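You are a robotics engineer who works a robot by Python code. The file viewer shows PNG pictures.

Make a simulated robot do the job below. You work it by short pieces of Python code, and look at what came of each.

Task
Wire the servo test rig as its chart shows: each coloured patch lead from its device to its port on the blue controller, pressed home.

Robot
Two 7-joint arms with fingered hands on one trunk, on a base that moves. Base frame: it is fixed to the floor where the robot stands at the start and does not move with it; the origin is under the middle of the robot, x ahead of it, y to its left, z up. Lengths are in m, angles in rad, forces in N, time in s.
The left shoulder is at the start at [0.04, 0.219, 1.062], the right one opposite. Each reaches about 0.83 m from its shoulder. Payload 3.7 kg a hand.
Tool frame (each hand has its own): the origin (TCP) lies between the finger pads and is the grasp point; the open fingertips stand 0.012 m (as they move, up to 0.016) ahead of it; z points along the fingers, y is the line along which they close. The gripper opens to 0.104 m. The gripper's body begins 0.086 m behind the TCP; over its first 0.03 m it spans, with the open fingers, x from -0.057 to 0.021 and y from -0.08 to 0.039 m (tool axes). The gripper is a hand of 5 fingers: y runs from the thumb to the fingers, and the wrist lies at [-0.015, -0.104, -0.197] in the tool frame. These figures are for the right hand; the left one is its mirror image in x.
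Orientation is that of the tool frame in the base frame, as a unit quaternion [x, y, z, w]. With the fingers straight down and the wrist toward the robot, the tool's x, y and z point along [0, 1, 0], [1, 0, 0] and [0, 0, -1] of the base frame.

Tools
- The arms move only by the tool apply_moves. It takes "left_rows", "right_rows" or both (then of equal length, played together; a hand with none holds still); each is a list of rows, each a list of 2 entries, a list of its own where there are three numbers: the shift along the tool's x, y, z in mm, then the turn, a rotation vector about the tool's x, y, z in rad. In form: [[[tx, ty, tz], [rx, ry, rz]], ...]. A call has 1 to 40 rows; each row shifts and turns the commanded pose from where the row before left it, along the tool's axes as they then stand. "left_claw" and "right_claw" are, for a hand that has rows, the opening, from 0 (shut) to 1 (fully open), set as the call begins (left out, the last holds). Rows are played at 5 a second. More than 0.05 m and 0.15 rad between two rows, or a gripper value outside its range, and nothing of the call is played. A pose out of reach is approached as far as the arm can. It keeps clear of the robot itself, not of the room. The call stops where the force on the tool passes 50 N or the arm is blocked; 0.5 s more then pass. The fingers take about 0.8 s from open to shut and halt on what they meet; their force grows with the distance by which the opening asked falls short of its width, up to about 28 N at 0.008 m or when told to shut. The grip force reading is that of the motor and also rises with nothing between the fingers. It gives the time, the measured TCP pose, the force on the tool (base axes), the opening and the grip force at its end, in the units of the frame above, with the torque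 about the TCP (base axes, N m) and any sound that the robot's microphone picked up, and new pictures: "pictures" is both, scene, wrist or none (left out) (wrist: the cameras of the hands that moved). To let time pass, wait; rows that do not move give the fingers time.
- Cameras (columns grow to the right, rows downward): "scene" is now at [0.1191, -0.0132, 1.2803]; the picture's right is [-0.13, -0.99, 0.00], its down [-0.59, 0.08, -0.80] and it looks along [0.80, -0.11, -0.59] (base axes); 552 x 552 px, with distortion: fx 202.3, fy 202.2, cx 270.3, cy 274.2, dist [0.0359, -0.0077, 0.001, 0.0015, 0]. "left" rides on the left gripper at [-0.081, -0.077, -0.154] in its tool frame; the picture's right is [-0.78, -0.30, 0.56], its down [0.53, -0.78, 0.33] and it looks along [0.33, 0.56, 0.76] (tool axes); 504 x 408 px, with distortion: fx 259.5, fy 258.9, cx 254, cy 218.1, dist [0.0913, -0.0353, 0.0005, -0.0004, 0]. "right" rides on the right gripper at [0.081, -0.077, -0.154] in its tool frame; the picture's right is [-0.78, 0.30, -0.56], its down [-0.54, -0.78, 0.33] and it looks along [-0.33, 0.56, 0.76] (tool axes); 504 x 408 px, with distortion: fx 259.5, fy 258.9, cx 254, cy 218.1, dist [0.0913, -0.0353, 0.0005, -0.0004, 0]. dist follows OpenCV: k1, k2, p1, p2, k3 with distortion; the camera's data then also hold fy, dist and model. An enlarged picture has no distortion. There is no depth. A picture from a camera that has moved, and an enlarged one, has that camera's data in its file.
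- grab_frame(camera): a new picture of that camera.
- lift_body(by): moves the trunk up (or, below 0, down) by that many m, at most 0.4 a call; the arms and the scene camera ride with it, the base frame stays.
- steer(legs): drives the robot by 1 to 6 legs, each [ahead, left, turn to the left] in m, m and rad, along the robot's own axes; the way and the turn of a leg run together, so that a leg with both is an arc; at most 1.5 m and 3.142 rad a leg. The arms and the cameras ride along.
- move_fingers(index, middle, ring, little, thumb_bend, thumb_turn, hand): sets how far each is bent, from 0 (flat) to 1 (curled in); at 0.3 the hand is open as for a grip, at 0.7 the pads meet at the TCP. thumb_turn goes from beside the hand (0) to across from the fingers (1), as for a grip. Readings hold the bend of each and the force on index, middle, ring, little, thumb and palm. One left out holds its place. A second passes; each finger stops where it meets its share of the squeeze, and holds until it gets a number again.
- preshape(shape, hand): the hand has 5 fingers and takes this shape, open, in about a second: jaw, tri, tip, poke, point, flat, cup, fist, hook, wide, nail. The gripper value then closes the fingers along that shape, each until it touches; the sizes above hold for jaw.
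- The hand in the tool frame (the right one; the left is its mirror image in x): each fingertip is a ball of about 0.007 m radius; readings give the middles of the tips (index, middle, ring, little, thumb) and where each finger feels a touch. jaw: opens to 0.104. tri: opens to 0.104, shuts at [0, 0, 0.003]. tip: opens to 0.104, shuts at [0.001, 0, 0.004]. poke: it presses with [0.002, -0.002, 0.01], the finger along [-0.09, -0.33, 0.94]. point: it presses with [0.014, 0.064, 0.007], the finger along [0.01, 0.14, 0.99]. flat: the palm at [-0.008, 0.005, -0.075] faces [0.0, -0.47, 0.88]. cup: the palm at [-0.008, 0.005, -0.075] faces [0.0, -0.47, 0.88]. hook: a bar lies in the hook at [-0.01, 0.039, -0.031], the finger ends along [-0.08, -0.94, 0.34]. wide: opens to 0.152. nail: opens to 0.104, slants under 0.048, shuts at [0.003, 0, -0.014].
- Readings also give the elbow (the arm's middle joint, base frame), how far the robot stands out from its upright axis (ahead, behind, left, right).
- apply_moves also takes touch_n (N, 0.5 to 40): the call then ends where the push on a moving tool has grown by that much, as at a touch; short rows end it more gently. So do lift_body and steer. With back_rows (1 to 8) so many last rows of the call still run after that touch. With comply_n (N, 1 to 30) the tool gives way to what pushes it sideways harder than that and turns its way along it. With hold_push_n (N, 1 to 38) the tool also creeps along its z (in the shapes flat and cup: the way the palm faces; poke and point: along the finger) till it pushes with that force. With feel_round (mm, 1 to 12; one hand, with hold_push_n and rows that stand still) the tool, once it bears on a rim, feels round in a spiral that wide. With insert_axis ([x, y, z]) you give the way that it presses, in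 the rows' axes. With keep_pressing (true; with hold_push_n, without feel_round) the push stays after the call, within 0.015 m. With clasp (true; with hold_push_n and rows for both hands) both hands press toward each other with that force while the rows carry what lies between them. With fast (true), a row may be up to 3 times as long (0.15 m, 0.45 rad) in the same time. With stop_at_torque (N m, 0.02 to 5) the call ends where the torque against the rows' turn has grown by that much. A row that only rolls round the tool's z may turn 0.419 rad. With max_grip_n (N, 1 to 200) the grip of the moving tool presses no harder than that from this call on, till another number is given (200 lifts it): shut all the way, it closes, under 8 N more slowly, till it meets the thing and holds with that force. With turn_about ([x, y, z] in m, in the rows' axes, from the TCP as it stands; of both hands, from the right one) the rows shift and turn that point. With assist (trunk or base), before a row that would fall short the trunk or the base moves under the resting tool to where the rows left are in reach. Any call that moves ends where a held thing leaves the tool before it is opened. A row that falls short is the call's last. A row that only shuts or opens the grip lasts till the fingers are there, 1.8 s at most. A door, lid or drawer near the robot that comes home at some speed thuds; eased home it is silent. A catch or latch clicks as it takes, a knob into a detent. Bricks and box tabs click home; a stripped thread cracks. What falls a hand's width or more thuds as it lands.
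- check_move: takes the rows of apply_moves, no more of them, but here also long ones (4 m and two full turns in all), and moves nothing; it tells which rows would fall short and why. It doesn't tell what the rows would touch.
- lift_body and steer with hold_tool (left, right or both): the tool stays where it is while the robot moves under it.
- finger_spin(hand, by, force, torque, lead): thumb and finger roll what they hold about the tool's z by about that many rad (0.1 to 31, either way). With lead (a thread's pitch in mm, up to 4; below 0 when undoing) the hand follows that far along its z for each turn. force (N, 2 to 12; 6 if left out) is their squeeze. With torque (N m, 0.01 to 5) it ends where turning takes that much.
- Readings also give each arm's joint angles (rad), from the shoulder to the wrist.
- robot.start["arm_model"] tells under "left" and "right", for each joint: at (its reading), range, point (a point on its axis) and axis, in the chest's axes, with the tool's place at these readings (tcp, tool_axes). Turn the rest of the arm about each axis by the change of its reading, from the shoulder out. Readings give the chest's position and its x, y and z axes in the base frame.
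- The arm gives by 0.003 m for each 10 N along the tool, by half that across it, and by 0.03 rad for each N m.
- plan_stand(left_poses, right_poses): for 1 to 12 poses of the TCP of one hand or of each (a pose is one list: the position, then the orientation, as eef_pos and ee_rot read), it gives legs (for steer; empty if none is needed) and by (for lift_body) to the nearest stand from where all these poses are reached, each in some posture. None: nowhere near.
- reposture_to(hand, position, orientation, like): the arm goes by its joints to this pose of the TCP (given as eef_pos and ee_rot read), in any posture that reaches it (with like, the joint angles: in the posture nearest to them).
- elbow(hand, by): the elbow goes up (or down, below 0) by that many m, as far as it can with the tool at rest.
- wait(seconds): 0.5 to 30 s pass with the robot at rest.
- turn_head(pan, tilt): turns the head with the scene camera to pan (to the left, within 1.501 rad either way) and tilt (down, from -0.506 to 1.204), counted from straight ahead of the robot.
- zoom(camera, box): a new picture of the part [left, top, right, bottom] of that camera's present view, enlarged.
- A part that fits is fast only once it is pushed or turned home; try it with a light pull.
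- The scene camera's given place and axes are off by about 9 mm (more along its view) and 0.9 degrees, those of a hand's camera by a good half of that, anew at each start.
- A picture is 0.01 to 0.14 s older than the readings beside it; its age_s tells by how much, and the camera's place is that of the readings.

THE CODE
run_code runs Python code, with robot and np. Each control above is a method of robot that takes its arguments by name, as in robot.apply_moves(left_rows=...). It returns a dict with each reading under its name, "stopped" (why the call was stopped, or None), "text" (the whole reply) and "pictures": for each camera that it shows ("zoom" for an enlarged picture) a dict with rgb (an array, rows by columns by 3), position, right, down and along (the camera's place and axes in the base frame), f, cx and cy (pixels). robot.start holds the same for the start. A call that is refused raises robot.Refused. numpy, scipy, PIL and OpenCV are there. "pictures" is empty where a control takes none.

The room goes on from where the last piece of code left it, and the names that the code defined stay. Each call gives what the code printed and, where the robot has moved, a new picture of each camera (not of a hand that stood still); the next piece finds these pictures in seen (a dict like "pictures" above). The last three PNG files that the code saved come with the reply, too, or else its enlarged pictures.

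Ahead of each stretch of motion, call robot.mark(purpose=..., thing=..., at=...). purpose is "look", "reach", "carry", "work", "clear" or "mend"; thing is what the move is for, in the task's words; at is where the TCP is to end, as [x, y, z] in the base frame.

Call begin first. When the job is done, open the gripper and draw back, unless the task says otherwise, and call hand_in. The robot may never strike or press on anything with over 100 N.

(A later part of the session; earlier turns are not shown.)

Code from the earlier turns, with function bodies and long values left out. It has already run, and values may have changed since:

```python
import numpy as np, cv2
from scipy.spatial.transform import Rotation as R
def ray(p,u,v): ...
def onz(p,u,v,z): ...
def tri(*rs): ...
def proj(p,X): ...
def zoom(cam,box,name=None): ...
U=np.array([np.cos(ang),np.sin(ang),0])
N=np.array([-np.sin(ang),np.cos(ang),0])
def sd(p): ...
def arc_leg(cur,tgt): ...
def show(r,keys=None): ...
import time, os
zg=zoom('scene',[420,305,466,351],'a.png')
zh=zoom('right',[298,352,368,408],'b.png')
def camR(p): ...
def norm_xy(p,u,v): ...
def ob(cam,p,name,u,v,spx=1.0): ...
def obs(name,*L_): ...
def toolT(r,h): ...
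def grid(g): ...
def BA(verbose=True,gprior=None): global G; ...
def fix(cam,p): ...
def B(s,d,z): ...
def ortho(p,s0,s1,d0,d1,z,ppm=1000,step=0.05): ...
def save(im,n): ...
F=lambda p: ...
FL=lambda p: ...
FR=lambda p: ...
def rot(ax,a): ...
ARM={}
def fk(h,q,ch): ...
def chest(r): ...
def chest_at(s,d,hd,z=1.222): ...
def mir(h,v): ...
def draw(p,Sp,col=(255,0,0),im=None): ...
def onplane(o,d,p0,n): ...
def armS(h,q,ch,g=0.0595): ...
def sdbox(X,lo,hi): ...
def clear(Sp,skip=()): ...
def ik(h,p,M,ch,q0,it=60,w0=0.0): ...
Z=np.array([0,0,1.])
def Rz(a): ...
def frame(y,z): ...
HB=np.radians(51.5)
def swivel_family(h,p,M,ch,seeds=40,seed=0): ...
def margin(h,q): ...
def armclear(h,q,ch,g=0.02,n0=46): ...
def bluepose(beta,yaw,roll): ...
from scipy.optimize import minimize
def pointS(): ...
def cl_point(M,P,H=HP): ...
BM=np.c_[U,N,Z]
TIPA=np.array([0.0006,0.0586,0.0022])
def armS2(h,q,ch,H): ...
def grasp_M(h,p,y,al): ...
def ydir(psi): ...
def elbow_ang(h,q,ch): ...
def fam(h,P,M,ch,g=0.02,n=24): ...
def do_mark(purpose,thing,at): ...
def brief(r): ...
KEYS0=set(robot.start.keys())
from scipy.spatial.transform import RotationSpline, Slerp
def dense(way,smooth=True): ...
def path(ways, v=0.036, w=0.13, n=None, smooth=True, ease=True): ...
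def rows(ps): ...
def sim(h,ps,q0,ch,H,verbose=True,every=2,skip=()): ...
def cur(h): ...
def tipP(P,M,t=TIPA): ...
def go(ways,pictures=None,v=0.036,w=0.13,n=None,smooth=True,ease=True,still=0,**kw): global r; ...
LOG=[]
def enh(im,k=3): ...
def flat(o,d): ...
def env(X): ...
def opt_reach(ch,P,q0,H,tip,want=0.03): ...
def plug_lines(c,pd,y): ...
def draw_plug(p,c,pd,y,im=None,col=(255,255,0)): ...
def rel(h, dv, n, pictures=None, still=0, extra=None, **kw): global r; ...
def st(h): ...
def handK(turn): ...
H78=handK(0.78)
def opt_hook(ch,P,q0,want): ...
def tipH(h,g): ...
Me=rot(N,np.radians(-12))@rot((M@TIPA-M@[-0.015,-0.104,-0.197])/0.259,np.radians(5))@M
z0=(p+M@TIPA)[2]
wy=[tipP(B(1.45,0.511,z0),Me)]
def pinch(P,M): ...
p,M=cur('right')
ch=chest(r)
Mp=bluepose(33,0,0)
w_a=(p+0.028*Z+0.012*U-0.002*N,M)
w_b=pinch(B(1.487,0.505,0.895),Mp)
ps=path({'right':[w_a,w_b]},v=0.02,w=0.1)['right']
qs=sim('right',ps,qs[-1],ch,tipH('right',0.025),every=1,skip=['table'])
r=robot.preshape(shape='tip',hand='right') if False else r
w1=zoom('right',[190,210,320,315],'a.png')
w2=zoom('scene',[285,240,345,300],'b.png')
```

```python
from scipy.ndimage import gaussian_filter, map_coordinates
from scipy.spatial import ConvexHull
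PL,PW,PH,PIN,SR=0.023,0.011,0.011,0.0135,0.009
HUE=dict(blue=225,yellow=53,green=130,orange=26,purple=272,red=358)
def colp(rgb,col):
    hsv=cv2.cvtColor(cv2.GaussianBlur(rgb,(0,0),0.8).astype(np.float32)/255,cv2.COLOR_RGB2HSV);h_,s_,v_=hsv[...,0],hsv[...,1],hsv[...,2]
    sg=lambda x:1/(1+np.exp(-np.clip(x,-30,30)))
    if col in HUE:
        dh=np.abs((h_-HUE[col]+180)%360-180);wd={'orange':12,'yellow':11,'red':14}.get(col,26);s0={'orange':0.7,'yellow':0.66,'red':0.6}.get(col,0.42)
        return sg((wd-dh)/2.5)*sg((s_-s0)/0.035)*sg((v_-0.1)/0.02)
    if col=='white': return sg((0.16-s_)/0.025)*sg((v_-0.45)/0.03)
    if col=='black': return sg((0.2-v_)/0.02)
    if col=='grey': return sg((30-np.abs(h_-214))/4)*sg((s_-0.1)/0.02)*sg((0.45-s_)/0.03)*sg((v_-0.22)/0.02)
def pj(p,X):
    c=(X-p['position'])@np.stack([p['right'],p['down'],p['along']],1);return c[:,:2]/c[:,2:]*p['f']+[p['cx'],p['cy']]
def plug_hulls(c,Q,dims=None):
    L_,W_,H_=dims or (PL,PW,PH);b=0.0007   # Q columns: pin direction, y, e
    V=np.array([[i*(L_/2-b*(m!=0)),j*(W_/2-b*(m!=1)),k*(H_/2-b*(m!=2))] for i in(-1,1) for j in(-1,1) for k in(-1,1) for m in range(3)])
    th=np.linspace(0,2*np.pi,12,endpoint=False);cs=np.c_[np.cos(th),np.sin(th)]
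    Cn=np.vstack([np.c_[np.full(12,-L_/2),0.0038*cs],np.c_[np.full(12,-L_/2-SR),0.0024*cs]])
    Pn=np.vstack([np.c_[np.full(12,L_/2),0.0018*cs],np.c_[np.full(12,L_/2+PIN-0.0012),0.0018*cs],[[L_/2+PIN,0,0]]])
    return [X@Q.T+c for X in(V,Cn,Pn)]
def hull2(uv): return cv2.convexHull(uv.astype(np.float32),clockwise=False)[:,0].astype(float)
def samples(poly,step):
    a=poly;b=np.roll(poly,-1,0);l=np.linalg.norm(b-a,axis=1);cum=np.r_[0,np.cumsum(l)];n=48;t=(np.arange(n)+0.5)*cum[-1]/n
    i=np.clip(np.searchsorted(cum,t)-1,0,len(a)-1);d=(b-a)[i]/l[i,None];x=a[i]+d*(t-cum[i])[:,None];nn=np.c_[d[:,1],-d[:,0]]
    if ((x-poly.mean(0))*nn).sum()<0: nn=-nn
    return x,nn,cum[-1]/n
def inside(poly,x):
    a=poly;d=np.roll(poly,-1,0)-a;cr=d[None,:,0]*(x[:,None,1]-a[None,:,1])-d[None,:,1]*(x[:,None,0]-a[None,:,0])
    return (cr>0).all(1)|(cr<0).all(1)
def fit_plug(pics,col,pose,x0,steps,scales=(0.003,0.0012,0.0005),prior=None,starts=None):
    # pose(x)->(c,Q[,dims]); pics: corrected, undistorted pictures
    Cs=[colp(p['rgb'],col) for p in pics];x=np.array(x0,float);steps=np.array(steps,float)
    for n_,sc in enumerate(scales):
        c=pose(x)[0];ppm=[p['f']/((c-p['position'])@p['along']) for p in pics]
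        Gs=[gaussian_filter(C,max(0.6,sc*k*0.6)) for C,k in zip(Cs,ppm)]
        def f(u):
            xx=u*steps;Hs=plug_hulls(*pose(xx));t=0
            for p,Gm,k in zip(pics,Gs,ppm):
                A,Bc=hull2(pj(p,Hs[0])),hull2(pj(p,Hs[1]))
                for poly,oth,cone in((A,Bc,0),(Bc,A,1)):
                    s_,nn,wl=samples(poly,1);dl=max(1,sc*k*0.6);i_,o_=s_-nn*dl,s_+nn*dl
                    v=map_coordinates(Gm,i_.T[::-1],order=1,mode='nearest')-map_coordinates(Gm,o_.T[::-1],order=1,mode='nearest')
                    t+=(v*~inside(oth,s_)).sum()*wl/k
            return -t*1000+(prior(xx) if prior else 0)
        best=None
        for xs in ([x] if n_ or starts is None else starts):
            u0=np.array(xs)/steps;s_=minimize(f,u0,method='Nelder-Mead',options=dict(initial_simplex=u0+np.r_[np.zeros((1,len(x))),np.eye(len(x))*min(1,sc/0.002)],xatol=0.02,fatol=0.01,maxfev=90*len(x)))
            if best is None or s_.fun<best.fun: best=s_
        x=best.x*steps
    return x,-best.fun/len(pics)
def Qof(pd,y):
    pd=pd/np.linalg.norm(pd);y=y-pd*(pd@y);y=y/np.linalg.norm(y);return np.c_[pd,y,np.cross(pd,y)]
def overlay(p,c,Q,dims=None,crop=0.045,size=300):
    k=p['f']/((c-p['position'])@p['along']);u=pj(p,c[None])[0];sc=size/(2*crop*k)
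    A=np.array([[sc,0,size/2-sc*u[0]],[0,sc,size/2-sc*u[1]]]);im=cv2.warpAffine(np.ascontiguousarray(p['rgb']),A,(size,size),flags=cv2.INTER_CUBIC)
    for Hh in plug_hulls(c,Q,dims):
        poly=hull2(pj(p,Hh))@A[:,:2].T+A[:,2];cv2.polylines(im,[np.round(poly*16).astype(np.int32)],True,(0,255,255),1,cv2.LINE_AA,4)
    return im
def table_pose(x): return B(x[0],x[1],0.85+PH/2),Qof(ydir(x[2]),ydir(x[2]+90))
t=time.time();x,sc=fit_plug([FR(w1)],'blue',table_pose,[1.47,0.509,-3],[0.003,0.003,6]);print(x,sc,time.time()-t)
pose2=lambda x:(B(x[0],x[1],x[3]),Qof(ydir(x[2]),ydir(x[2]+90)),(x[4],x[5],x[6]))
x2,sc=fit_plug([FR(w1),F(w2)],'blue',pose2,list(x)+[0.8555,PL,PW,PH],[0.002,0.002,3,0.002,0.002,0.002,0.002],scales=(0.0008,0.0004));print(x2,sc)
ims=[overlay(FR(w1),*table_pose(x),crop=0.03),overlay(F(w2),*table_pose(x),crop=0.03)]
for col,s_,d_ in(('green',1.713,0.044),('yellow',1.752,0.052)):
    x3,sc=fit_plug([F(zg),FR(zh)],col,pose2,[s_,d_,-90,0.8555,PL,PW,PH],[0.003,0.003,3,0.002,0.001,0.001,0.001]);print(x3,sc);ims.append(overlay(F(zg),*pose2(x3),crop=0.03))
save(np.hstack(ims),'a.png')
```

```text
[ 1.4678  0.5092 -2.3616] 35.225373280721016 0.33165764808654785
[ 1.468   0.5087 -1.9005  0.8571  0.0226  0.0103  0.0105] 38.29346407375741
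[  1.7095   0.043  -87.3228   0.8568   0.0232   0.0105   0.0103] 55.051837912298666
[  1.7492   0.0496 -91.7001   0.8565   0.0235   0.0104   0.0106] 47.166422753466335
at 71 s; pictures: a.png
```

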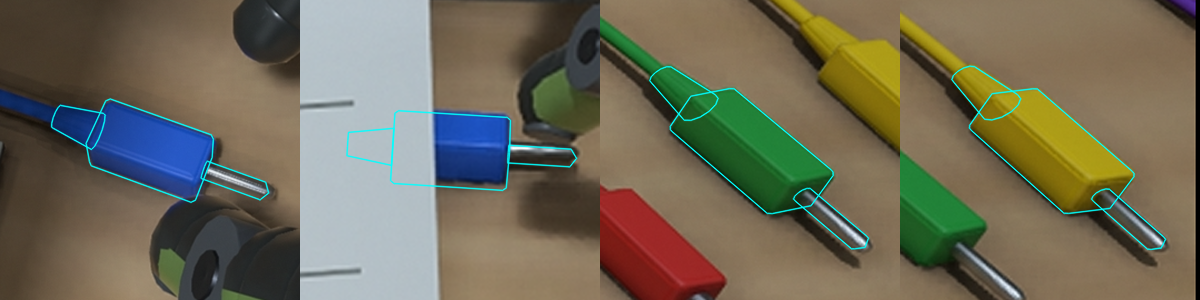

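```python
PL,PW,PH,PIN,SR=0.0233,0.0105,0.0105,0.014,0.009;ZT=0.851
def table_pose(x): return B(x[0],x[1],ZT+PH/2),Qof(ydir(x[2]),ydir(x[2]+90))
CMD={}
def cmd(h): return CMD.get(h) or cur(h)
def blend(a,b,k): return (a[0]*(1-k)+b[0]*k,Slerp([0,1],R.from_matrix([a[1],b[1]]))([k]).as_matrix()[0])
def play(P_,pictures=None,still=0,**kw):
    global r
    a={h+'_rows':rows(ps)+[[[0,0,0],[0,0,0]]]*still for h,ps in P_.items()}
    if pictures: a['pictures']=pictures
    r=robot.apply_moves(**a,**kw);LOG.append(r)
    for h,ps in P_.items():
        p,M=cur(h);e=np.linalg.norm(p-ps[-1][0]);ea=R.from_matrix(M.T@ps[-1][1]).magnitude()
        if r['stopped'] or 'hold_push_n' in kw or e>0.006: CMD.pop(h,None)
        else: CMD[h]=blend(ps[-1],cur(h),0.4)
        if (e>0.002 or ea>0.02) and not r['stopped']: print(h,'off by',np.round(BM.T@(p-ps[-1][0]),4),round(ea,3))
    if r['stopped']: print('STOPPED',r['stopped'][:90])
    return r
def go(ways,pictures=None,v=0.036,w=0.13,n=None,smooth=True,ease=True,still=0,**kw):
    return play(path({h:[cmd(h)]+list(wy) for h,wy in ways.items()},v,w,n,smooth,ease),pictures,still,**kw)
def st(h):
    p,M=cur(h);print('t',r['time'],h,'pinch',sd(p+M@[0,0,0.003]),'F',np.round(BM.T@r[h+'_contact_force'],1),'ff',r[h+'_finger forces'],'open',r[h+'_opening'],'grip',r[h+'_gripper_force'],{k:v for k,v in r.items() if k not in KEYS0 and 'allow a turn' not in k and 'stopped in' not in k and not k.startswith('left' if h=='right' else 'right')})
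def descend(h,P,M,top=0.005,below=0.003,touch=1.5,via=None):
    ps=path({h:[cmd(h)]+(via or [])+[pinch(P+top*Z,M)]},v=0.006,w=0.04,ease=False)[h]
    n=int(round((top+below)/0.001));ps+=[pinch(P+(top-0.001*(i+1))*Z,M) for i in range(n)]
    return play({h:ps},touch_n=touch)
Mp=bluepose(33,-1,0)
descend('right',B(1.468,0.509,ZT+0.0075),Mp);st('right')
w1=zoom('right',[190,210,320,315],'a.png')
```

```text
STOPPED stopped in row 13 (right hand): the force on the tool changed by as much as was asked; the
t 74.1 right pinch [1.4687 0.5087 0.8604] F [-0.1  0.4 -0.7] ff [0.1, 0.0, 0.0, 0.0, 0.0, 0.0] open 0.0285 grip 0.1 {}
at 74 s; pictures: scene, right, a.png
```

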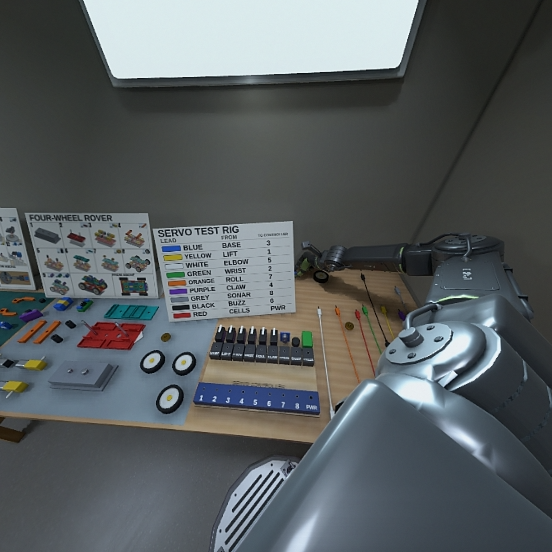

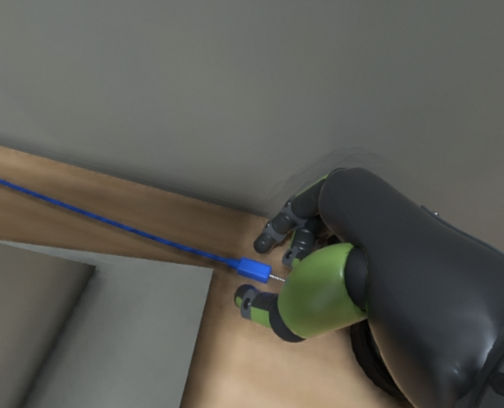

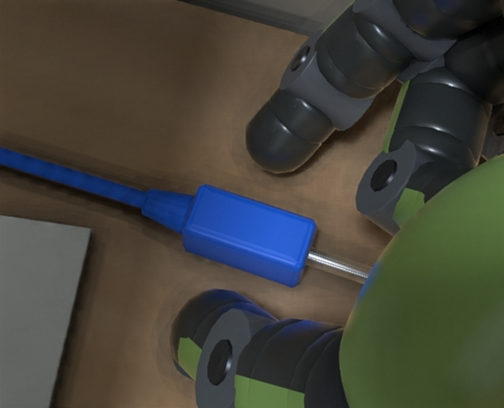

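```python
rel('right',-0.0018*Z,2,still=1);CMD.pop('right',None);st('right')
def grip(h,claw,n=1,**kw):
    global r
    r=robot.apply_moves(**{h+'_rows':[[[0,0,0],[0,0,0]]]*n,h+'_claw':claw},**kw);LOG.append(r);return r
grip('right',0.0,max_grip_n=12);st('right');print(r['right_fingertips'])
w1=zoom('right',[205,225,305,306],'a.png')
```

```text
t 75.2 right pinch [1.469  0.5087 0.8596] F [ 1.8 -0.1  4.6] ff [0.1, 0.0, 0.0, 0.0, 5.2, 0.0] open 0.0269 grip 0.0 {'right_touch': [None, None, None, None, [-0.0051, -0.0232, 0.0116]]}
t 75.9 right pinch [1.4667 0.5088 0.861 ] F [0.2 0.  3. ] ff [1.9, 0.0, 0.1, 0.0, 2.3, 0.0] open 0.0062 grip 0.2 {'right_mean force': [0.12, -0.49, 3.84], 'right_touch': [[-0.004, 0.0112, 0.0111], None, None, None, [-0.0038, -0.0136, 0.0107]]}
[[0.0012, 0.0118, 0.0051], [-0.0084, -0.0031, -0.0477], [-0.0246, -0.0064, -0.0549], [-0.0363, -0.0077, -0.0624], [0.0017, -0.0141, 0.004]]
at 76 s; pictures: scene, right, a.png
```

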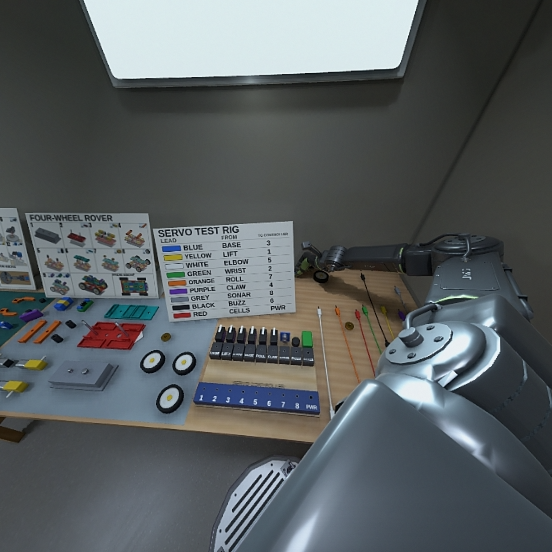

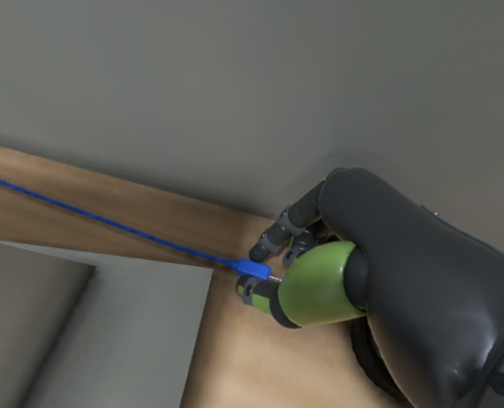

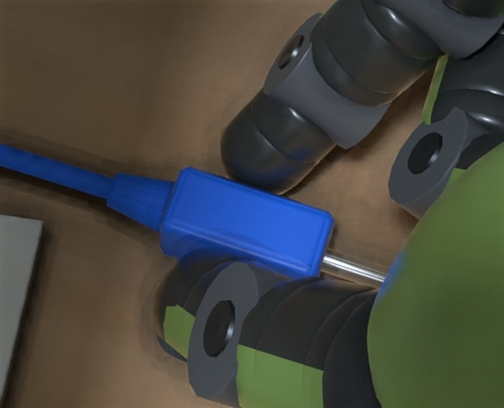

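```python
grip('right',0.0,n=3);st('right');print(r['right_fingertips'])
w1=zoom('right',[205,225,305,306],'a.png')
```

```text
t 77.0 right pinch [1.4687 0.5078 0.8593] F [ 0.1 -0.9  3.6] ff [12.1, 0.1, 0.0, 0.0, 14.9, 0.1] open 0.0047 grip 11.1 {'right_mean force': [-0.35, -0.75, 3.32], 'right_touch': [[0.0013, 0.0033, 0.0043], None, None, None, [-0.0005, -0.0082, 0.0044]]}
[[0.0014, 0.0075, 0.0036], [-0.0092, -0.0026, -0.0548], [-0.0247, -0.0069, -0.0621], [-0.0361, -0.0079, -0.068], [0.0008, -0.0124, 0.0027]]
at 77 s; pictures: scene, a.png
```

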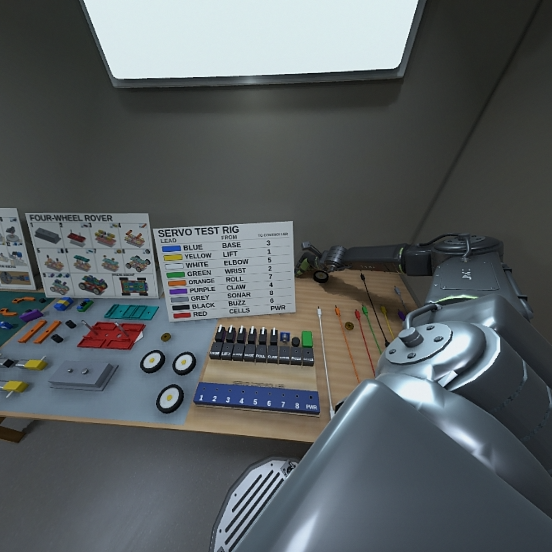

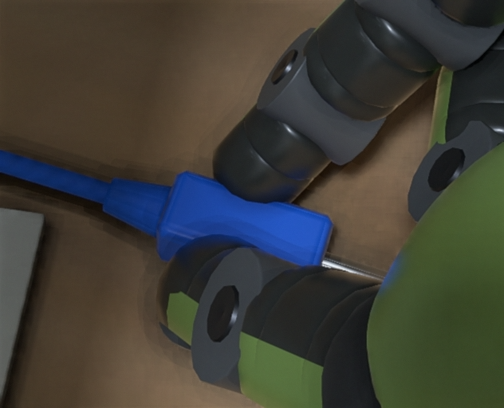

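```python
def ik_elb(h,p,M,ch,ea):
    # all joint solutions with the elbow at swivel angle ea (deg)
    A=ARM[h];sh=ch[0]+ch[1]@A['pt'][1];L1=np.linalg.norm(A['pt'][3]-A['pt'][1]);L2=np.linalg.norm(A['pt'][5]-A['pt'][3])
    w=p+M@(A['T'].T@(A['pt'][5]-A['tcp']));D=np.linalg.norm(w-sh)
    if D>L1+L2-0.004: return []
    a=(w-sh)/D;x=(L1**2-L2**2+D*D)/(2*D);rr=np.sqrt(max(L1**2-x*x,0));dn=-Z+a*a[2];dn/=np.linalg.norm(dn);out=np.cross(dn,a)*(1 if h=='right' else -1)
    el=sh+a*x+rr*(dn*np.cos(np.radians(ea))+out*np.sin(np.radians(ea)))
    q=np.array([0.5,0.3,-0.6,1.3,0,-0.8,0.5])
    for _ in range(40):
        _,_,pts,axs=fk(h,q,ch);e=np.r_[el-pts[3],w-pts[5]]
        if np.linalg.norm(e)<3e-4: break
        J=np.r_[np.cross(axs[:4],pts[3]-pts[:4]).T,np.cross(axs[:4],pts[5]-pts[:4]).T];dq=np.linalg.solve(J.T@J+1e-5*np.eye(4),J.T@e);q[:4]+=dq*min(1,0.5/np.abs(dq).max())
    if np.linalg.norm(e)>3e-3: return []
    q[4:]=0;_,M0,pts,axs=fk(h,q,ch);Bm=np.c_[np.cross(axs[5],axs[4]),axs[5],axs[4]];sg=np.sign(axs[6]@axs[4])
    a5,a6,a7=R.from_matrix(Bm.T@M@M0.T@Bm).as_euler('ZYZ');wr=lambda v:(v+np.pi)%(2*np.pi)-np.pi;o=[]
    for s5,s6,s7 in((a5,a6,a7),(wr(a5+np.pi),-a6,wr(a7+np.pi))):
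        qq=q.copy();qq[4:]=s5,s6,s7*sg;o.append(qq)
    return o
def torso(Sp,ch): return (sdbox((Sp[:,:3]-ch[0])@ch[1],[-0.15,-0.15,-0.45],[0.13,0.15,0.3])-Sp[:,3])
FAR=dict(white=(1.544,0.32),orange=(1.607,0.328),red=(1.67,0.315),green=(1.70,0.337),yellow=(1.762,0.345),purple=(1.812,0.325),grey=(1.838,0.435),black=(1.735,0.50))
def evalpose(h,P,M,ch,eas=(0,20,40,60,80,100)):
    o=[];H=tipH(h,0.012)
    for ea in eas:
        for q in ik_elb(h,P-M@[0,0,0.003],M,ch,ea):
            Sp=armS2(h,q,ch,H)[0];idx=np.r_[43:50,59:len(Sp)];E=env(Sp[idx,:3]);c=min((v-Sp[idx,3]).min() for v in E.values());c=min(c,torso(Sp[idx],ch).min())
            if margin(h,q)>0.1 and c>0.02: o.append((ea,q,c))
    return o
poses=[(k,'right',B(*FAR[k],0.86),grasp_M('right',N,U,-52)) for k in('white','red','yellow','purple','grey','black')]
poses+=[('dev%d_%d'%(i,ps_),'right',B(1.241+0.032*i,0.161,0.894),grasp_M('right',-Z,ydir(ps_),-52)) for i in(0,8) for ps_ in(210,240)]
poses+=[('ctl%d_%d'%(i,ps_),'left',B(1.241+0.032*i,0.053,0.894),grasp_M('left',-Z,ydir(ps_),-50)) for i in(0,8) for ps_ in(0,)]
for stand in[(1.40,-0.31,0,1.2),(1.40,-0.33,-15,1.16),(1.45,-0.32,10,1.2)]:
    ch_=chest_at(stand[0],stand[1],HB+np.radians(stand[2]),stand[3]);print(stand)
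    for n,h,P,M in poses:
        o=evalpose(h,P,M,ch_);print('  ',n,sorted({e for e,_,_ in o}),[(e,np.round(q[4:],1).tolist()) for e,q,c in o if e==40 or (e==20 and not any(a[0]==40 for a in o))])
```

```text
(1.4, -0.31, 0, 1.2)
   white [40, 60, 80, 100] [(40, [-0.3, -1.7, 2.4])]
   red [20, 40, 60, 80, 100] [(40, [-0.2, -1.6, 2.3])]
   yellow [0, 20, 40, 60, 80, 100] [(40, [-0.2, -1.4, 2.1])]
   purple [0, 20, 40, 60] [(40, [-0.2, -1.3, 2.1])]
   grey [] []
   black [] []
   dev0_210 [40, 60, 80, 100] [(40, [-2.2, 0.8, 1.7]), (40, [0.9, -0.8, -1.4])]
   dev0_240 [40, 60, 80, 100] [(40, [-1.6, 1.2, 0.9]), (40, [1.6, -1.2, -2.2])]
   dev8_210 [20, 40] [(40, [-1.7, 1.2, 1.2]), (40, [1.4, -1.2, -2.0])]
   dev8_240 [20, 40, 60] [(40, [-1.4, 1.6, 0.7]), (40, [1.7, -1.6, -2.4])]
   ctl0_0 [] []
   ctl8_0 [40, 60, 80, 100] [(40, [-0.1, -1.2, -0.3])]
(1.4, -0.33, -15, 1.16)
   white [80, 100] []
   red [40, 60, 80, 100] [(40, [-0.2, -1.5, 2.2])]
   yellow [20, 40, 60, 80, 100] [(40, [-0.1, -1.2, 2.1])]
   purple [0, 20, 40, 60, 80, 100] [(40, [-0.1, -1.2, 2.0])]
   grey [] []
   black [] []
   dev0_210 [60, 80, 100] []
   dev0_240 [60, 80, 100] []
   dev8_210 [20, 40] [(40, [-1.6, 1.2, 1.2]), (40, [1.5, -1.2, -2.0])]
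   dev8_240 [20, 40, 60, 80, 100] [(40, [-1.4, 1.7, 0.6]), (40, [1.8, -1.7, -2.5])]
   ctl0_0 [] []
   ctl8_0 [60, 80, 100] []
(1.45, -0.32, 10, 1.2)
   white [40, 60, 80, 100] [(40, [-0.3, -1.8, 2.5])]
   red [20, 40, 60, 80, 100] [(40, [-0.3, -1.7, 2.3])]
   yellow [0, 20, 40] [(40, [-0.2, -1.5, 2.2])]
   purple [0, 20, 40] [(40, [-0.2, -1.5, 2.1])]
   grey [0, 20, 40, 60, 80, 100] [(40, [-0.2, -1.1, 2.1])]
   black [] []
   dev0_210 [40, 60, 80, 100] [(40, [-2.4, 0.8, 1.9]), (40, [0.8, -0.8, -1.3])]
   dev0_240 [40, 60, 80, 100] [(40, [-1.6, 1.1, 1.0]), (40, [1.5, -1.1, -2.1])]
   dev8_210 [0, 20] [(20, [-2.0, 1.4, 1.2]), (20, [1.2, -1.4, -1.9])]
   dev8_240 [20, 40] [(40, [-1.5, 1.5, 0.8]), (40, [1.7, -1.5, -2.3])]
   ctl0_0 [20, 40, 60, 80, 100] [(40, [-2.1, 1.0, 1.6]), (40, [1.1, -1.0, -1.6])]
   ctl8_0 [40, 60, 80, 100] [(40, [0.1, -1.1, -0.5])]
at 77 s; pictures: none, as the robot has not moved
```

```python
def hangM(psi,pitch=90,al=-52): return rot(U,np.radians(pitch))@grasp_M('right',-Z,ydir(psi),al)
print(BM.T@hangM(240)@[np.sin(np.radians(52)),0,np.cos(np.radians(52))])
poses=[(k,'right',B(*FAR[k],0.86),grasp_M('right',N,U,-52)) for k in('white','green','yellow','purple','grey')]
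poses+=[('dev%d_%d'%(i,ps_),'right',B(1.241+0.032*i,0.161,0.894),grasp_M('right',-Z,ydir(ps_),-52)) for i in(0,8) for ps_ in(235,)]
poses+=[('hang%.2f_%d'%(s_,ps_),'right',B(s_,0.13,1.28),hangM(ps_)) for s_ in(1.33,1.45) for ps_ in(235,)]
poses+=[('ctl%d_%d'%(i,ps_),'left',B(1.241+0.032*i,0.053,0.894),grasp_M('left',-Z,ydir(ps_),-50)) for i,ps_ in((0,0),(0,30),(1,0),(8,0))]
poses+=[('take%.2f'%s_,'left',B(s_,0.07,1.02),grasp_M('left',-Z,ydir(0),-50)) for s_ in(1.33,1.45)]
for stand in[(1.43,-0.335,5,1.222),(1.43,-0.32,3,1.2),(1.42,-0.35,8,1.16)]:
    ch_=chest_at(stand[0],stand[1],HB+np.radians(stand[2]),stand[3]);print(stand)
    for n,h,P,M in poses:
        o=evalpose(h,P,M,ch_);print('  ',n,sorted({e for e,_,_ in o}),[(e,np.round(q[3:],1).tolist()) for e,q,c in o if e==40 or (e==20 and not any(a[0]==40 for a in o))])
```

```text
[-0.  1. -0.]
(1.43, -0.335, 5, 1.222)
   white [40, 60, 80, 100] [(40, [1.0, -0.3, -1.6, 2.5])]
   green [20, 40, 60, 80, 100] [(40, [1.2, -0.2, -1.5, 2.3])]
   yellow [0, 20, 40, 60, 80, 100] [(40, [1.2, -0.2, -1.4, 2.2])]
   purple [0, 20, 40] [(40, [1.3, -0.2, -1.3, 2.1])]
   grey [] []
   dev0_235 [40, 60, 80, 100] [(40, [1.2, -1.6, 1.0, 0.9]), (40, [1.2, 1.5, -1.0, -2.2])]
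   dev8_235 [20, 40] [(40, [1.5, -1.5, 1.5, 0.7]), (40, [1.5, 1.7, -1.5, -2.4])]
   hang1.33_235 [20, 40, 60, 80, 100] [(40, [2.2, -2.4, 1.1, 0.8]), (40, [2.2, 0.7, -1.1, -2.4])]
   hang1.45_235 [0, 20, 40] [(40, [2.3, -2.0, 1.1, 0.6]), (40, [2.3, 1.2, -1.1, -2.6])]
   ctl0_0 [20, 40, 60, 80, 100] [(40, [2.2, -2.2, 1.0, 1.6]), (40, [2.2, 1.0, -1.0, -1.6])]
   ctl0_30 [20, 40, 60, 80, 100] [(40, [2.4, -0.0, -1.0, -0.5])]
   ctl1_0 [20, 40, 60, 80, 100] [(40, [2.3, -2.3, 0.9, 1.7]), (40, [2.3, 0.8, -0.9, -1.4])]
   ctl8_0 [40, 60, 80, 100] [(40, [2.1, 0.0, -1.0, -0.5])]
   take1.33 [] []
   take1.45 [20, 40, 60, 80, 100] [(40, [2.3, -2.7, 1.4, 2.5]), (40, [2.3, 0.4, -1.4, -0.6])]
(1.43, -0.32, 3, 1.2)
   white [40, 60, 80, 100] [(40, [1.1, -0.2, -1.7, 2.5])]
   green [20, 40, 60, 80, 100] [(40, [1.3, -0.2, -1.5, 2.3])]
   yellow [0, 20, 40, 60] [(40, [1.3, -0.2, -1.4, 2.2])]
   purple [0, 20, 40] [(40, [1.3, -0.2, -1.4, 2.1])]
   grey [] []
   dev0_235 [40, 60, 80, 100] [(40, [1.3, -1.6, 1.1, 1.0]), (40, [1.3, 1.5, -1.1, -2.1])]
   dev8_235 [20, 40] [(40, [1.5, -1.5, 1.5, 0.8]), (40, [1.5, 1.7, -1.5, -2.3])]
   hang1.33_235 [20, 40, 60, 80, 100] [(40, [2.2, -2.4, 1.2, 0.8]), (40, [2.2, 0.8, -1.2, -2.3])]
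   hang1.45_235 [0, 20, 40] [(40, [2.3, -2.0, 1.1, 0.7]), (40, [2.3, 1.2, -1.1, -2.5])]
   ctl0_0 [20, 40, 60, 80, 100] [(40, [2.4, -2.2, 1.0, 1.6]), (40, [2.4, 1.0, -1.0, -1.5])]
   ctl0_30 [] []
   ctl1_0 [20, 40, 60, 80, 100] [(40, [2.4, -2.3, 1.0, 1.8]), (40, [2.4, 0.8, -1.0, -1.4])]
   ctl8_0 [40, 60, 80, 100] [(40, [2.2, 0.0, -1.1, -0.4])]
   take1.33 [] []
   take1.45 [40, 60, 80, 100] [(40, [2.4, -2.7, 1.5, 2.6]), (40, [2.4, 0.4, -1.5, -0.6])]
(1.42, -0.35, 8, 1.16)
   white [20, 40, 60, 80, 100] [(40, [1.2, -0.2, -1.8, 2.4])]
   green [0, 20, 40, 60, 80, 100] [(40, [1.3, -0.2, -1.6, 2.2])]
   yellow [0, 20, 40, 60, 80, 100] [(40, [1.3, -0.2, -1.5, 2.1])]
   purple [0, 20, 40] [(40, [1.4, -0.1, -1.4, 2.0])]
   grey [] []
   dev0_235 [20, 40, 60, 80, 100] [(40, [1.3, -1.6, 1.1, 1.1]), (40, [1.3, 1.5, -1.1, -2.1])]
   dev8_235 [20, 40] [(40, [1.5, -1.4, 1.5, 0.9]), (40, [1.5, 1.7, -1.5, -2.3])]
   hang1.33_235 [20, 40, 60, 80, 100] [(40, [2.2, -2.3, 1.2, 0.8]), (40, [2.2, 0.9, -1.2, -2.3])]
   hang1.45_235 [0, 20, 40] [(40, [2.2, -1.9, 1.1, 0.6]), (40, [2.2, 1.3, -1.1, -2.5])]
   ctl0_0 [20, 40, 60, 80, 100] [(40, [2.3, -2.2, 1.1, 1.8]), (40, [2.3, 1.0, -1.1, -1.3])]
   ctl0_30 [] []
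   ctl1_0 [20, 40, 60, 80, 100] [(40, [2.3, -2.3, 1.1, 1.9]), (40, [2.3, 0.8, -1.1, -1.2])]
   ctl8_0 [40, 60, 80, 100] [(40, [2.1, 0.2, -1.2, -0.5])]
   take1.33 [20, 40, 60, 80, 100] [(40, [2.4, -2.3, 1.4, 2.3]), (40, [2.4, 0.8, -1.4, -0.8])]
   take1.45 [40, 60, 80, 100] [(40, [2.2, -2.6, 1.5, 2.5]), (40, [2.2, 0.5, -1.5, -0.6])]
at 77 s; pictures: none, as the robot has not moved
```

```python
ch=chest(r);print(r['right_joint angles'],elbow_ang('right',r['right_joint angles'],ch))
def table_fam(name,h,P,M,ch,eas=(20,40,60,80,100,120),g=0.012):
    print(name)
    for ea in eas:
        for q in ik_elb(h,P-M@[0,0,0.003],M,ch,ea):
            if margin(h,q)>0: print('  ',ea,np.round(q,2),np.round(sd(fk(h,q,ch)[2][3]),2),{k:v for k,v in clear(armS2(h,q,ch,tipH(h,g))[0],['table']).items() if v[0]<0.03})
table_fam('lifted',"right",B(1.50,0.47,0.90),Mp,ch)
table_fam('down',"right",B(1.62,0.41,0.86),bluepose(33,0,0),ch)
table_fam('repick',"right",B(1.62,0.41,0.86),bluepose(-35,0,0),ch)
```

```text
[0.517, 1.395, -1.018, 1.417, -2.22, 0.279, -1.649] 107.22279089199594
lifted
   20 [ 0.07  0.49  0.7   1.66 -2.45  1.24 -2.72] [1.66 0.09 0.95] {'wheel': (0.0296, 13)}
   20 [ 0.07  0.49  0.7   1.66  0.69 -1.24  0.42] [1.66 0.09 0.95] {'wheel': (0.0296, 13)}
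   40 [-0.11  0.69  0.55  1.66 -2.31  1.06 -2.51] [1.73 0.1  0.99] {'wheel': (0.0296, 13)}
   40 [-0.11  0.69  0.55  1.66  0.83 -1.06  0.63] [1.73 0.1  0.99] {'wheel': (0.0296, 13)}
   60 [-0.27  0.91  0.42  1.66 -2.21  0.85 -2.3 ] [1.78 0.12 1.04] {'wheel': (0.0296, 13)}
   60 [-0.27  0.91  0.42  1.66  0.94 -0.85  0.84] [1.78 0.12 1.04] {'wheel': (0.0296, 13)}
   80 [-0.45  1.14  0.33  1.65 -2.14  0.63 -2.08] [1.8  0.14 1.1 ] {'wall': (0.0264, 61), 'wheel': (0.0295, 13)}
   80 [-0.45  1.14  0.33  1.65  1.   -0.63  1.06] [1.8  0.14 1.1 ] {'wall': (0.0264, 61), 'wheel': (0.0296, 13)}
   100 [-0.71  1.38  0.33  1.65 -2.18  0.41 -1.78] [1.81 0.17 1.17] {'wall': (0.0234, 61), 'wheel': (0.0294, 13)}
   100 [-0.71  1.38  0.33  1.65  0.96 -0.41  1.36] [1.81 0.17 1.17] {'wall': (0.0234, 61), 'wheel': (0.0296, 13)}
   120 [ 0.08  1.64 -0.71  1.66 -2.56  0.21 -1.15] [1.78 0.19 1.23] {'wheel': (0.0294, 13)}
   120 [ 0.08  1.64 -0.71  1.66  0.59 -0.21  1.99] [1.78 0.19 1.23] {'wheel': (0.0294, 13)}
down
   20 [-0.14  0.38  1.07  1.67  0.9  -1.31  0.07] [1.69 0.03 0.94] {}
   40 [-0.38  0.52  0.92  1.67 -2.07  1.08 -2.92] [1.76 0.02 0.97] {}
   40 [-0.38  0.52  0.92  1.67  1.07 -1.08  0.23] [1.76 0.02 0.97] {}
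   60 [-0.61  0.68  0.81  1.67 -1.93  0.84 -2.78] [1.81 0.02 1.02] {'wall': (0.0201, 61)}
   60 [-0.61  0.68  0.81  1.67  1.22 -0.84  0.36] [1.81 0.02 1.02] {'wall': (0.0201, 61)}
   80 [-0.85  0.86  0.73  1.67 -1.79  0.58 -2.66] [1.85 0.04 1.08] {'wall': (-0.0165, 61)}
   80 [-0.85  0.86  0.73  1.67  1.35 -0.58  0.48] [1.85 0.04 1.08] {'wall': (-0.0165, 61)}
   100 [-1.13  1.05  0.72  1.67 -1.65  0.32 -2.57] [1.86 0.07 1.15] {'wall': (-0.0311, 61)}
   100 [-1.13  1.05  0.72  1.67  1.49 -0.32  0.57] [1.86 0.07 1.15] {'wall': (-0.0311, 61)}
repick
   20 [ 0.03  0.36  0.44  1.83 -0.41 -1.55  0.11] [1.64 0.06 0.93] {'board': (0.0128, 47), 'wheel': (0.0138, 18)}
   40 [-0.07  0.61  0.26  1.83 -0.21 -1.63  0.38] [1.7  0.09 0.96] {'board': (0.0128, 47), 'wheel': (0.0138, 18)}
   60 [-0.13  0.87  0.07  1.83  0.01 -1.66  0.66] [1.75 0.12 1.02] {'board': (0.0128, 47), 'wheel': (0.0137, 18)}
   80 [-0.1   1.13 -0.18  1.83  0.23 -1.63  0.95] [1.77 0.16 1.08] {'board': (0.0128, 47), 'wheel': (0.0137, 18)}
   100 [ 0.29  1.37 -0.78  1.83 -2.7   1.53 -1.92] [1.76 0.2  1.15] {'board': (0.0128, 47), 'wheel': (0.0137, 18)}
   100 [ 0.29  1.37 -0.78  1.83  0.44 -1.53  1.22] [1.76 0.2  1.15] {'board': (0.0127, 47), 'wheel': (0.0137, 18)}
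   120 [ 1.73  1.36 -2.43  1.83 -2.53  1.39 -1.67] [1.73 0.23 1.22] {'board': (0.0128, 47), 'wheel': (0.0138, 18)}
   120 [ 1.73  1.36 -2.43  1.83  0.61 -1.39  1.47] [1.73 0.23 1.22] {'board': (0.0128, 47), 'wheel': (0.0138, 18)}
at 77 s; pictures: none, as the robot has not moved
```

```python
WST=(1.385,-0.365,17);chW=chest_at(WST[0],WST[1],HB+np.radians(WST[2]),1.222)
for psi in(0,20,40,60):
  for beta in(33,15):
    M=Rz(np.radians(psi-90))@bluepose(beta,0,0);P=B(1.59,0.11,0.865);o=[]
    for ea in(20,40,60,80,100):
        for q in ik_elb('right',P-M@[0,0,0.003],M,chW,ea):
            if q[5]>0: o.append('%d:%s s%.2f'%(ea,np.round(q[4:],1).tolist(),sd(fk('right',q,chW)[2][3])[0]))
    print(psi,beta,o)
```

```text
0 33 ['20:[2.5, 1.9, -1.0] s1.66', '40:[2.8, 2.1, -0.7] s1.72', '60:[-3.1, 2.1, -0.4] s1.76', '80:[-2.8, 2.1, -0.0] s1.77', '100:[-2.5, 1.9, 0.3] s1.75']
0 15 ['20:[2.7, 2.2, -1.3] s1.64', '40:[3.1, 2.2, -0.9] s1.71', '60:[-2.8, 2.2, -0.5] s1.75', '80:[-2.5, 2.1, -0.2] s1.76', '100:[-2.2, 1.8, 0.0] s1.75']
20 33 ['20:[2.7, 1.6, -1.3] s1.68', '40:[2.8, 1.7, -1.0] s1.75', '60:[3.0, 1.8, -0.7] s1.80', '80:[-3.1, 1.8, -0.4] s1.82', '100:[-2.9, 1.7, -0.0] s1.80']
20 15 ['20:[2.7, 1.9, -1.6] s1.66', '40:[3.0, 2.0, -1.2] s1.73', '60:[-3.0, 2.0, -0.9] s1.78', '80:[-2.7, 1.9, -0.6] s1.79', '100:[-2.5, 1.7, -0.3] s1.78']
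40 33 ['20:[3.0, 1.3, -1.8] s1.67', '40:[3.0, 1.3, -1.4] s1.76', '60:[3.1, 1.4, -1.1] s1.82', '80:[3.1, 1.4, -0.8] s1.85', '100:[-3.1, 1.4, -0.4] s1.85']
40 15 ['20:[2.9, 1.7, -1.9] s1.67', '40:[3.1, 1.7, -1.6] s1.75', '60:[-3.0, 1.7, -1.2] s1.80', '80:[-2.8, 1.7, -0.9] s1.83', '100:[-2.7, 1.5, -0.6] s1.82']
60 33 ['20:[-2.8, 1.2, -2.3] s1.66', '40:[-2.9, 1.1, -2.0] s1.75', '60:[-2.9, 1.0, -1.6] s1.82', '80:[-3.0, 0.9, -1.2] s1.86', '100:[-3.1, 0.9, -0.8] s1.88']
60 15 ['20:[-3.1, 1.5, -2.3] s1.67', '40:[-3.0, 1.5, -2.0] s1.75', '60:[-2.9, 1.4, -1.6] s1.82', '80:[-2.9, 1.3, -1.3] s1.85', '100:[-2.8, 1.3, -1.0] s1.85']
at 77 s; pictures: none, as the robot has not moved
```

```python
Hg=tipH('right',0.01)
wayX=[pinch(B(1.478,0.503,0.89),Mp),pinch(B(1.54,0.475,0.97),bluepose(28,0,0)),pinch(B(1.565,0.44,1.07),bluepose(22,0,0)),pinch(B(1.555,0.40,1.15),bluepose(22,0,0)),pinch(B(1.53,0.34,1.20),bluepose(22,0,0))]
ps=path({'right':[cur('right')]+wayX},v=0.025,w=0.1)['right'];qs=sim('right',ps,r['right_joint angles'],ch,Hg,every=2,skip=['table'])
c0=r['robot x, y, heading'];PWs=B(WST[0],WST[1],0);leg=arc_leg(c0,[PWs[0],PWs[1],HB+np.radians(WST[2])]);print(leg)
def arc_ch(c0,leg,t,z=1.222):
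    th=leg[2]*t+1e-9;V=np.array([[np.sin(th),-(1-np.cos(th))],[1-np.cos(th),np.sin(th)]])/th
    return np.r_[np.array(c0[:2])+Rz(c0[2])[:2,:2]@V@(np.array(leg[:2])*t),z],Rz(c0[2]+th)
q=qs[-1]
for t in np.linspace(0,1,6):
    c_=arc_ch(c0,leg,t);q,e=ik('right',*ps[-1],c_,q);print(np.round(q,2),round(e,4),'%.0f'%elbow_ang('right',q,c_),clear(armS2('right',q,c_,Hg)[0]),clear(armS('left',r['left_joint angles'],c_)),sd(fk('left',r['left_joint angles'],c_)[0]))
```

```text
0 [1.47  0.508 0.862] [ 0.52  1.4  -1.02  1.42 -2.22  0.28 -1.65] el [1.76 0.21 1.17] 107  {'back': (0.0161, 22), 'board': (0.0097, 47), 'foot': (0.02, 0), 'wheel': (0.0058, 36)}
2 [1.478 0.504 0.887] [ 0.53  1.47 -1.02  1.49 -2.16  0.29 -1.67] el [1.77 0.2  1.19] 109  {'back': (0.0197, 22), 'board': (0.0216, 47), 'foot': (0.0383, 0), 'wheel': (0.0253, 54)}
4 [1.504 0.493 0.926] [ 0.53  1.62 -1.02  1.6  -2.04  0.31 -1.74] el [1.79 0.19 1.23] 113  {'back': (0.0304, 22), 'wall': (0.0425, 61), 'wheel': (0.0477, 0)}
6 [1.536 0.479 0.961] [ 0.52  1.77 -1.02  1.69 -1.87  0.3  -1.86] el [1.8  0.17 1.27] 117  {'back': (0.0439, 22), 'wall': (0.0275, 61)}
8 [1.553 0.464 1.004] [ 0.52  1.91 -0.99  1.78 -1.73  0.36 -1.95] el [1.81 0.15 1.31] 119  {'wall': (0.0187, 61)}
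10 [1.564 0.449 1.049] [ 0.55  2.03 -0.94  1.86 -1.61  0.45 -2.04] el [1.82 0.12 1.34] 119  {'wall': (0.0132, 61)}
12 [1.565 0.431 1.095] [ 0.59  2.13 -0.87  1.92 -1.51  0.55 -2.09] el [1.82 0.1  1.36] 118  {'wall': (0.0091, 61)}
14 [1.559 0.41  1.138] [ 0.63  2.21 -0.79  1.98 -1.41  0.64 -2.11] el [1.82 0.08 1.38] 115  {'wall': (0.0057, 61)}
16 [1.549 0.379 1.175] [ 0.67  2.3  -0.7   2.05 -1.34  0.72 -2.08] el [1.83 0.05 1.39] 114  {'wall': (0.0041, 61)}
18 [1.534 0.347 1.199] [ 0.69  2.37 -0.62  2.14 -1.3   0.77 -2.02] el [1.83 0.03 1.4 ] 114  {'wall': (0.005, 61)}
19 [1.531 0.34  1.203] [ 0.69  2.39 -0.61  2.15 -1.29  0.78 -2.01] el [1.83 0.03 1.4 ] 114  {'wall': (0.0054, 61)}
[-0.08017609634937899, 0.13010533290556972, -0.5134494623838843]
[ 0.69  2.39 -0.61  2.16 -1.3   0.78 -2.  ] 0.0 114 {'wall': (0.0045, 61)} {} [ 0.8904 -0.0615  1.128 ]
[ 0.46  2.23 -0.39  2.01 -1.32  0.79 -2.02] 0.0 114 {'wall': (0.0062, 61)} {} [ 0.9027 -0.0343  1.128 ]
[ 0.14  2.13 -0.08  1.84 -1.32  0.81 -2.08] 0.0 113 {'wall': (0.0139, 61)} {} [ 0.9178 -0.0085  1.128 ]
[-0.23  2.16  0.22  1.66 -1.23  0.78 -2.21] 0.0 116 {'wall': (0.0355, 61)} {} [0.9355 0.0157 1.128 ]
[-0.52  2.26  0.45  1.45 -1.08  0.75 -2.38] 0.0 120 {} {} [0.9556 0.0379 1.128 ]
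[-0.76  2.38  0.63  1.2  -0.93  0.78 -2.57] 0.0 122 {} {} [0.9778 0.0579 1.128 ]
at 77 s; pictures: none, as the robot has not moved
```

```python
def near_sol(h,p,M,ch,ea,qref):
    o=ik_elb(h,p,M,ch,ea);return min(o,key=lambda q:np.abs(q-qref)[4:].sum())
for ea in(35,55):
    q0=near_sol('right',*wayX[0],ch,ea,np.array([0,0,0,0,-2.2,0.8,-2.3]));print('elbow z',fk('right',q0,ch)[2][3][2])
    ps=path({'right':wayX},v=0.025,w=0.1)['right'];qs=sim('right',ps,q0,ch,Hg,every=3,skip=['table'])
    q=qs[-1]
    for t in np.linspace(0,1,11):
        c_=arc_ch(c0,leg,t);q,e=ik('right',*ps[-1],c_,q)
        if round(t*10)%5==0: print(np.round(q,2),round(e,4),'%.0f'%elbow_ang('right',q,c_),clear(armS2('right',q,c_,Hg)[0]))
```

```text
elbow z 0.9841705789507467
0 [1.48  0.503 0.893] [ 0.07  0.68  0.46  1.49 -2.36  1.04 -2.57] el [1.69 0.13 0.98] 35  {'back': (0.0207, 22), 'board': (0.025, 47), 'foot': (0.0433, 0), 'wheel': (0.0287, 52)}
3 [1.514 0.491 0.927] [-0.02  0.75  0.56  1.6  -2.31  1.14 -2.56] el [1.72 0.12 1.  ] 38  {'back': (0.0326, 22), 'wheel': (0.0489, 0)}
6 [1.547 0.47  0.987] [-0.11  0.84  0.71  1.74 -2.25  1.32 -2.52] el [1.75 0.13 1.02] 40  {}
9 [1.565 0.448 1.053] [-0.14  0.95  0.82  1.86 -2.2   1.52 -2.46] el [1.77 0.14 1.05] 40  {}
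12 [1.562 0.42  1.119] [-0.1   1.06  0.89  1.95 -2.12  1.7  -2.35] el [1.77 0.16 1.08] 39  {}
15 [1.548 0.379 1.176] [-0.03  1.17  0.93  2.05 -2.    1.86 -2.2 ] el [1.78 0.18 1.11] 38  {}
18 [1.531 0.34  1.203] [ 0.02  1.25  0.92  2.15 -1.9   1.94 -2.03] el [1.78 0.18 1.14] 40  {}
[ 0.02  1.25  0.93  2.16 -1.9   1.95 -2.03] 0.0 39 {}
[-0.23  1.88  0.49  1.75 -1.54  1.08 -2.08] 0.0 93 {'wall': (0.0026, 61)}
[-0.82  2.33  0.78  1.2  -1.07  0.84 -2.51] 0.0 115 {}
elbow z 1.028090067862196
0 [1.48  0.503 0.893] [-0.05  0.9   0.28  1.49 -2.23  0.85 -2.37] el [1.74 0.14 1.03] 55  {'back': (0.0207, 22), 'board': (0.025, 47), 'foot': (0.0433, 0), 'wheel': (0.0287, 52)}
3 [1.514 0.491 0.927] [-0.21  0.96  0.44  1.6  -2.16  0.93 -2.37] el [1.77 0.13 1.05] 58  {'back': (0.0326, 22), 'wheel': (0.0489, 0)}
6 [1.547 0.47  0.987] [-0.37  1.02  0.7   1.74 -2.11  1.11 -2.37] el [1.8  0.13 1.07] 58  {'wall': (0.0333, 61)}
9 [1.565 0.448 1.053] [-0.42  1.08  0.9   1.86 -2.07  1.34 -2.34] el [1.81 0.13 1.09] 55  {'wall': (0.024, 61)}
12 [1.562 0.42  1.119] [-0.41  1.16  1.04  1.95 -2.    1.55 -2.27] el [1.81 0.14 1.12] 51  {'wall': (0.0239, 61)}
15 [1.548 0.379 1.176] [-0.36  1.24  1.14  2.05 -1.91  1.73 -2.14] el [1.8  0.16 1.14] 48  {'wall': (0.0271, 61)}
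18 [1.531 0.34  1.203] [-0.32  1.31  1.18  2.15 -1.83  1.83 -2.  ] el [1.8  0.17 1.16] 47  {'wall': (0.0299, 61)}
[-0.32  1.31  1.18  2.16 -1.83  1.83 -1.99] 0.0 47 {'wall': (0.0297, 61)}
[-0.52  1.78  0.88  1.75 -1.63  1.21 -2.09] 0.0 84 {'wall': (0.0024, 61)}
[-0.92  2.28  0.98  1.2  -1.23  0.92 -2.46] 0.0 106 {}
at 77 s; pictures: none, as the robot has not moved
```

```python
def toHere(P,M,chA,chB):
    T=chB[1]@chA[1].T;return chB[0]+T@(P-chA[0]),T@M
Ph,Mh=toHere(B(1.44,0.10,1.26),bluepose(35,10,0),chW,ch);print(sd(Ph))
wayX=[pinch(B(1.478,0.503,0.89),Mp),pinch(B(1.54,0.475,0.97),bluepose(30,0,0)),pinch(B(1.565,0.44,1.07),bluepose(30,0,0)),pinch(B(1.545,0.385,1.16),bluepose(33,3,0)),pinch(B(1.45,0.28,1.23),bluepose(35,15,0)),pinch(Ph,Mh)]
for ea in(40,50):
    q0=near_sol('right',*wayX[0],ch,ea,np.array([0,0,0,0,-2.2,0.8,-2.3]));print('elbow z',fk('right',q0,ch)[2][3][2])
    ps=path({'right':wayX},v=0.03,w=0.1)['right'];qs=sim('right',ps,q0,ch,Hg,every=3,skip=['table'])
    for t in(0.5,1): c_=arc_ch(c0,leg,t);print(clear(armS2('right',qs[-1],c_,Hg)[0]),sd(fk('right',qs[-1],c_)[2][3]))
```

```text
[1.2724 0.2033 1.2595]
elbow z 0.993665137695793
0 [1.48  0.503 0.893] [ 0.03  0.74  0.42  1.49 -2.32  0.99 -2.52] el [1.71 0.13 0.99] 40  {'back': (0.0207, 22), 'board': (0.025, 47), 'foot': (0.0433, 0), 'wheel': (0.0287, 52)}
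3 [1.52  0.488 0.936] [-0.09  0.81  0.57  1.62 -2.24  1.11 -2.52] el [1.74 0.12 1.01] 43  {'back': (0.0355, 22)}
6 [1.556 0.462 1.012] [-0.2   0.89  0.79  1.78 -2.14  1.31 -2.48] el [1.77 0.12 1.03] 43  {}
9 [1.565 0.43  1.093] [-0.21  0.97  0.97  1.9  -2.04  1.52 -2.4 ] el [1.78 0.13 1.06] 39  {'wall': (0.0498, 61)}
12 [1.546 0.383 1.164] [-0.16  1.07  1.06  2.02 -1.9   1.69 -2.25] el [1.78 0.15 1.08] 36  {'wall': (0.0481, 61)}
15 [1.501 0.324 1.209] [-0.09  1.18  1.04  2.15 -1.72  1.75 -2.07] el [1.78 0.17 1.12] 37  {'wall': (0.0477, 61)}
18 [1.437 0.271 1.237] [-0.05  1.37  0.92  2.23 -1.56  1.6  -1.88] el [1.79 0.19 1.17] 49  {'wall': (0.0446, 61)}
21 [1.36  0.231 1.255] [-0.1   1.68  0.78  2.2  -1.4   1.25 -1.84] el [1.78 0.19 1.27] 73  {}
24 [1.284 0.207 1.262] [-0.28  1.99  0.79  2.1  -1.26  0.93 -1.91] el [1.73 0.2  1.35] 96  {}
25 [1.274 0.204 1.262] [-0.31  2.02  0.8   2.08 -1.24  0.89 -1.93] el [1.73 0.2  1.36] 99  {}
{'wall': (0.0299, 61)} [1.8001 0.0431 1.3624]
{'wall': (-0.0028, 61)} [ 1.8328 -0.1259  1.3624]
elbow z 1.0157078876133117
0 [1.48  0.503 0.893] [-0.02  0.84  0.33  1.49 -2.26  0.9  -2.42] el [1.73 0.14 1.02] 50  {'back': (0.0207, 22), 'board': (0.025, 47), 'foot': (0.0433, 0), 'wheel': (0.0287, 52)}
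3 [1.52  0.488 0.936] [-0.19  0.91  0.51  1.62 -2.17  1.   -2.43] el [1.77 0.13 1.04] 53  {'back': (0.0355, 22)}
6 [1.556 0.462 1.012] [-0.34  0.97  0.8   1.78 -2.07  1.2  -2.41] el [1.79 0.12 1.06] 52  {'wall': (0.0375, 61)}
9 [1.565 0.43  1.093] [-0.36  1.03  1.02  1.9  -1.98  1.43 -2.35] el [1.8  0.13 1.08] 46  {'wall': (0.0297, 61)}
12 [1.546 0.383 1.164] [-0.32  1.1   1.14  2.02 -1.85  1.61 -2.22] el [1.8  0.14 1.1 ] 41  {'wall': (0.0302, 61)}
15 [1.501 0.324 1.209] [-0.26  1.21  1.16  2.15 -1.68  1.67 -2.06] el [1.8  0.16 1.13] 42  {'wall': (0.0327, 61)}
18 [1.437 0.271 1.237] [-0.23  1.39  1.08  2.23 -1.54  1.56 -1.88] el [1.79 0.18 1.18] 52  {'wall': (0.0366, 61)}
21 [1.36  0.231 1.255] [-0.28  1.66  0.98  2.2  -1.41  1.27 -1.84] el [1.78 0.2  1.26] 72  {}
24 [1.284 0.207 1.262] [-0.42  1.94  0.96  2.1  -1.31  1.   -1.89] el [1.73 0.21 1.34] 92  {}
25 [1.274 0.204 1.262] [-0.44  1.98  0.96  2.08 -1.3   0.97 -1.9 ] el [1.72 0.21 1.34] 94  {}
{'wall': (0.0308, 61)} [1.7992 0.0553 1.3448]
{'wall': (-0.0051, 61)} [ 1.8351 -0.1139  1.3448]
at 77 s; pictures: none, as the robot has not moved
```

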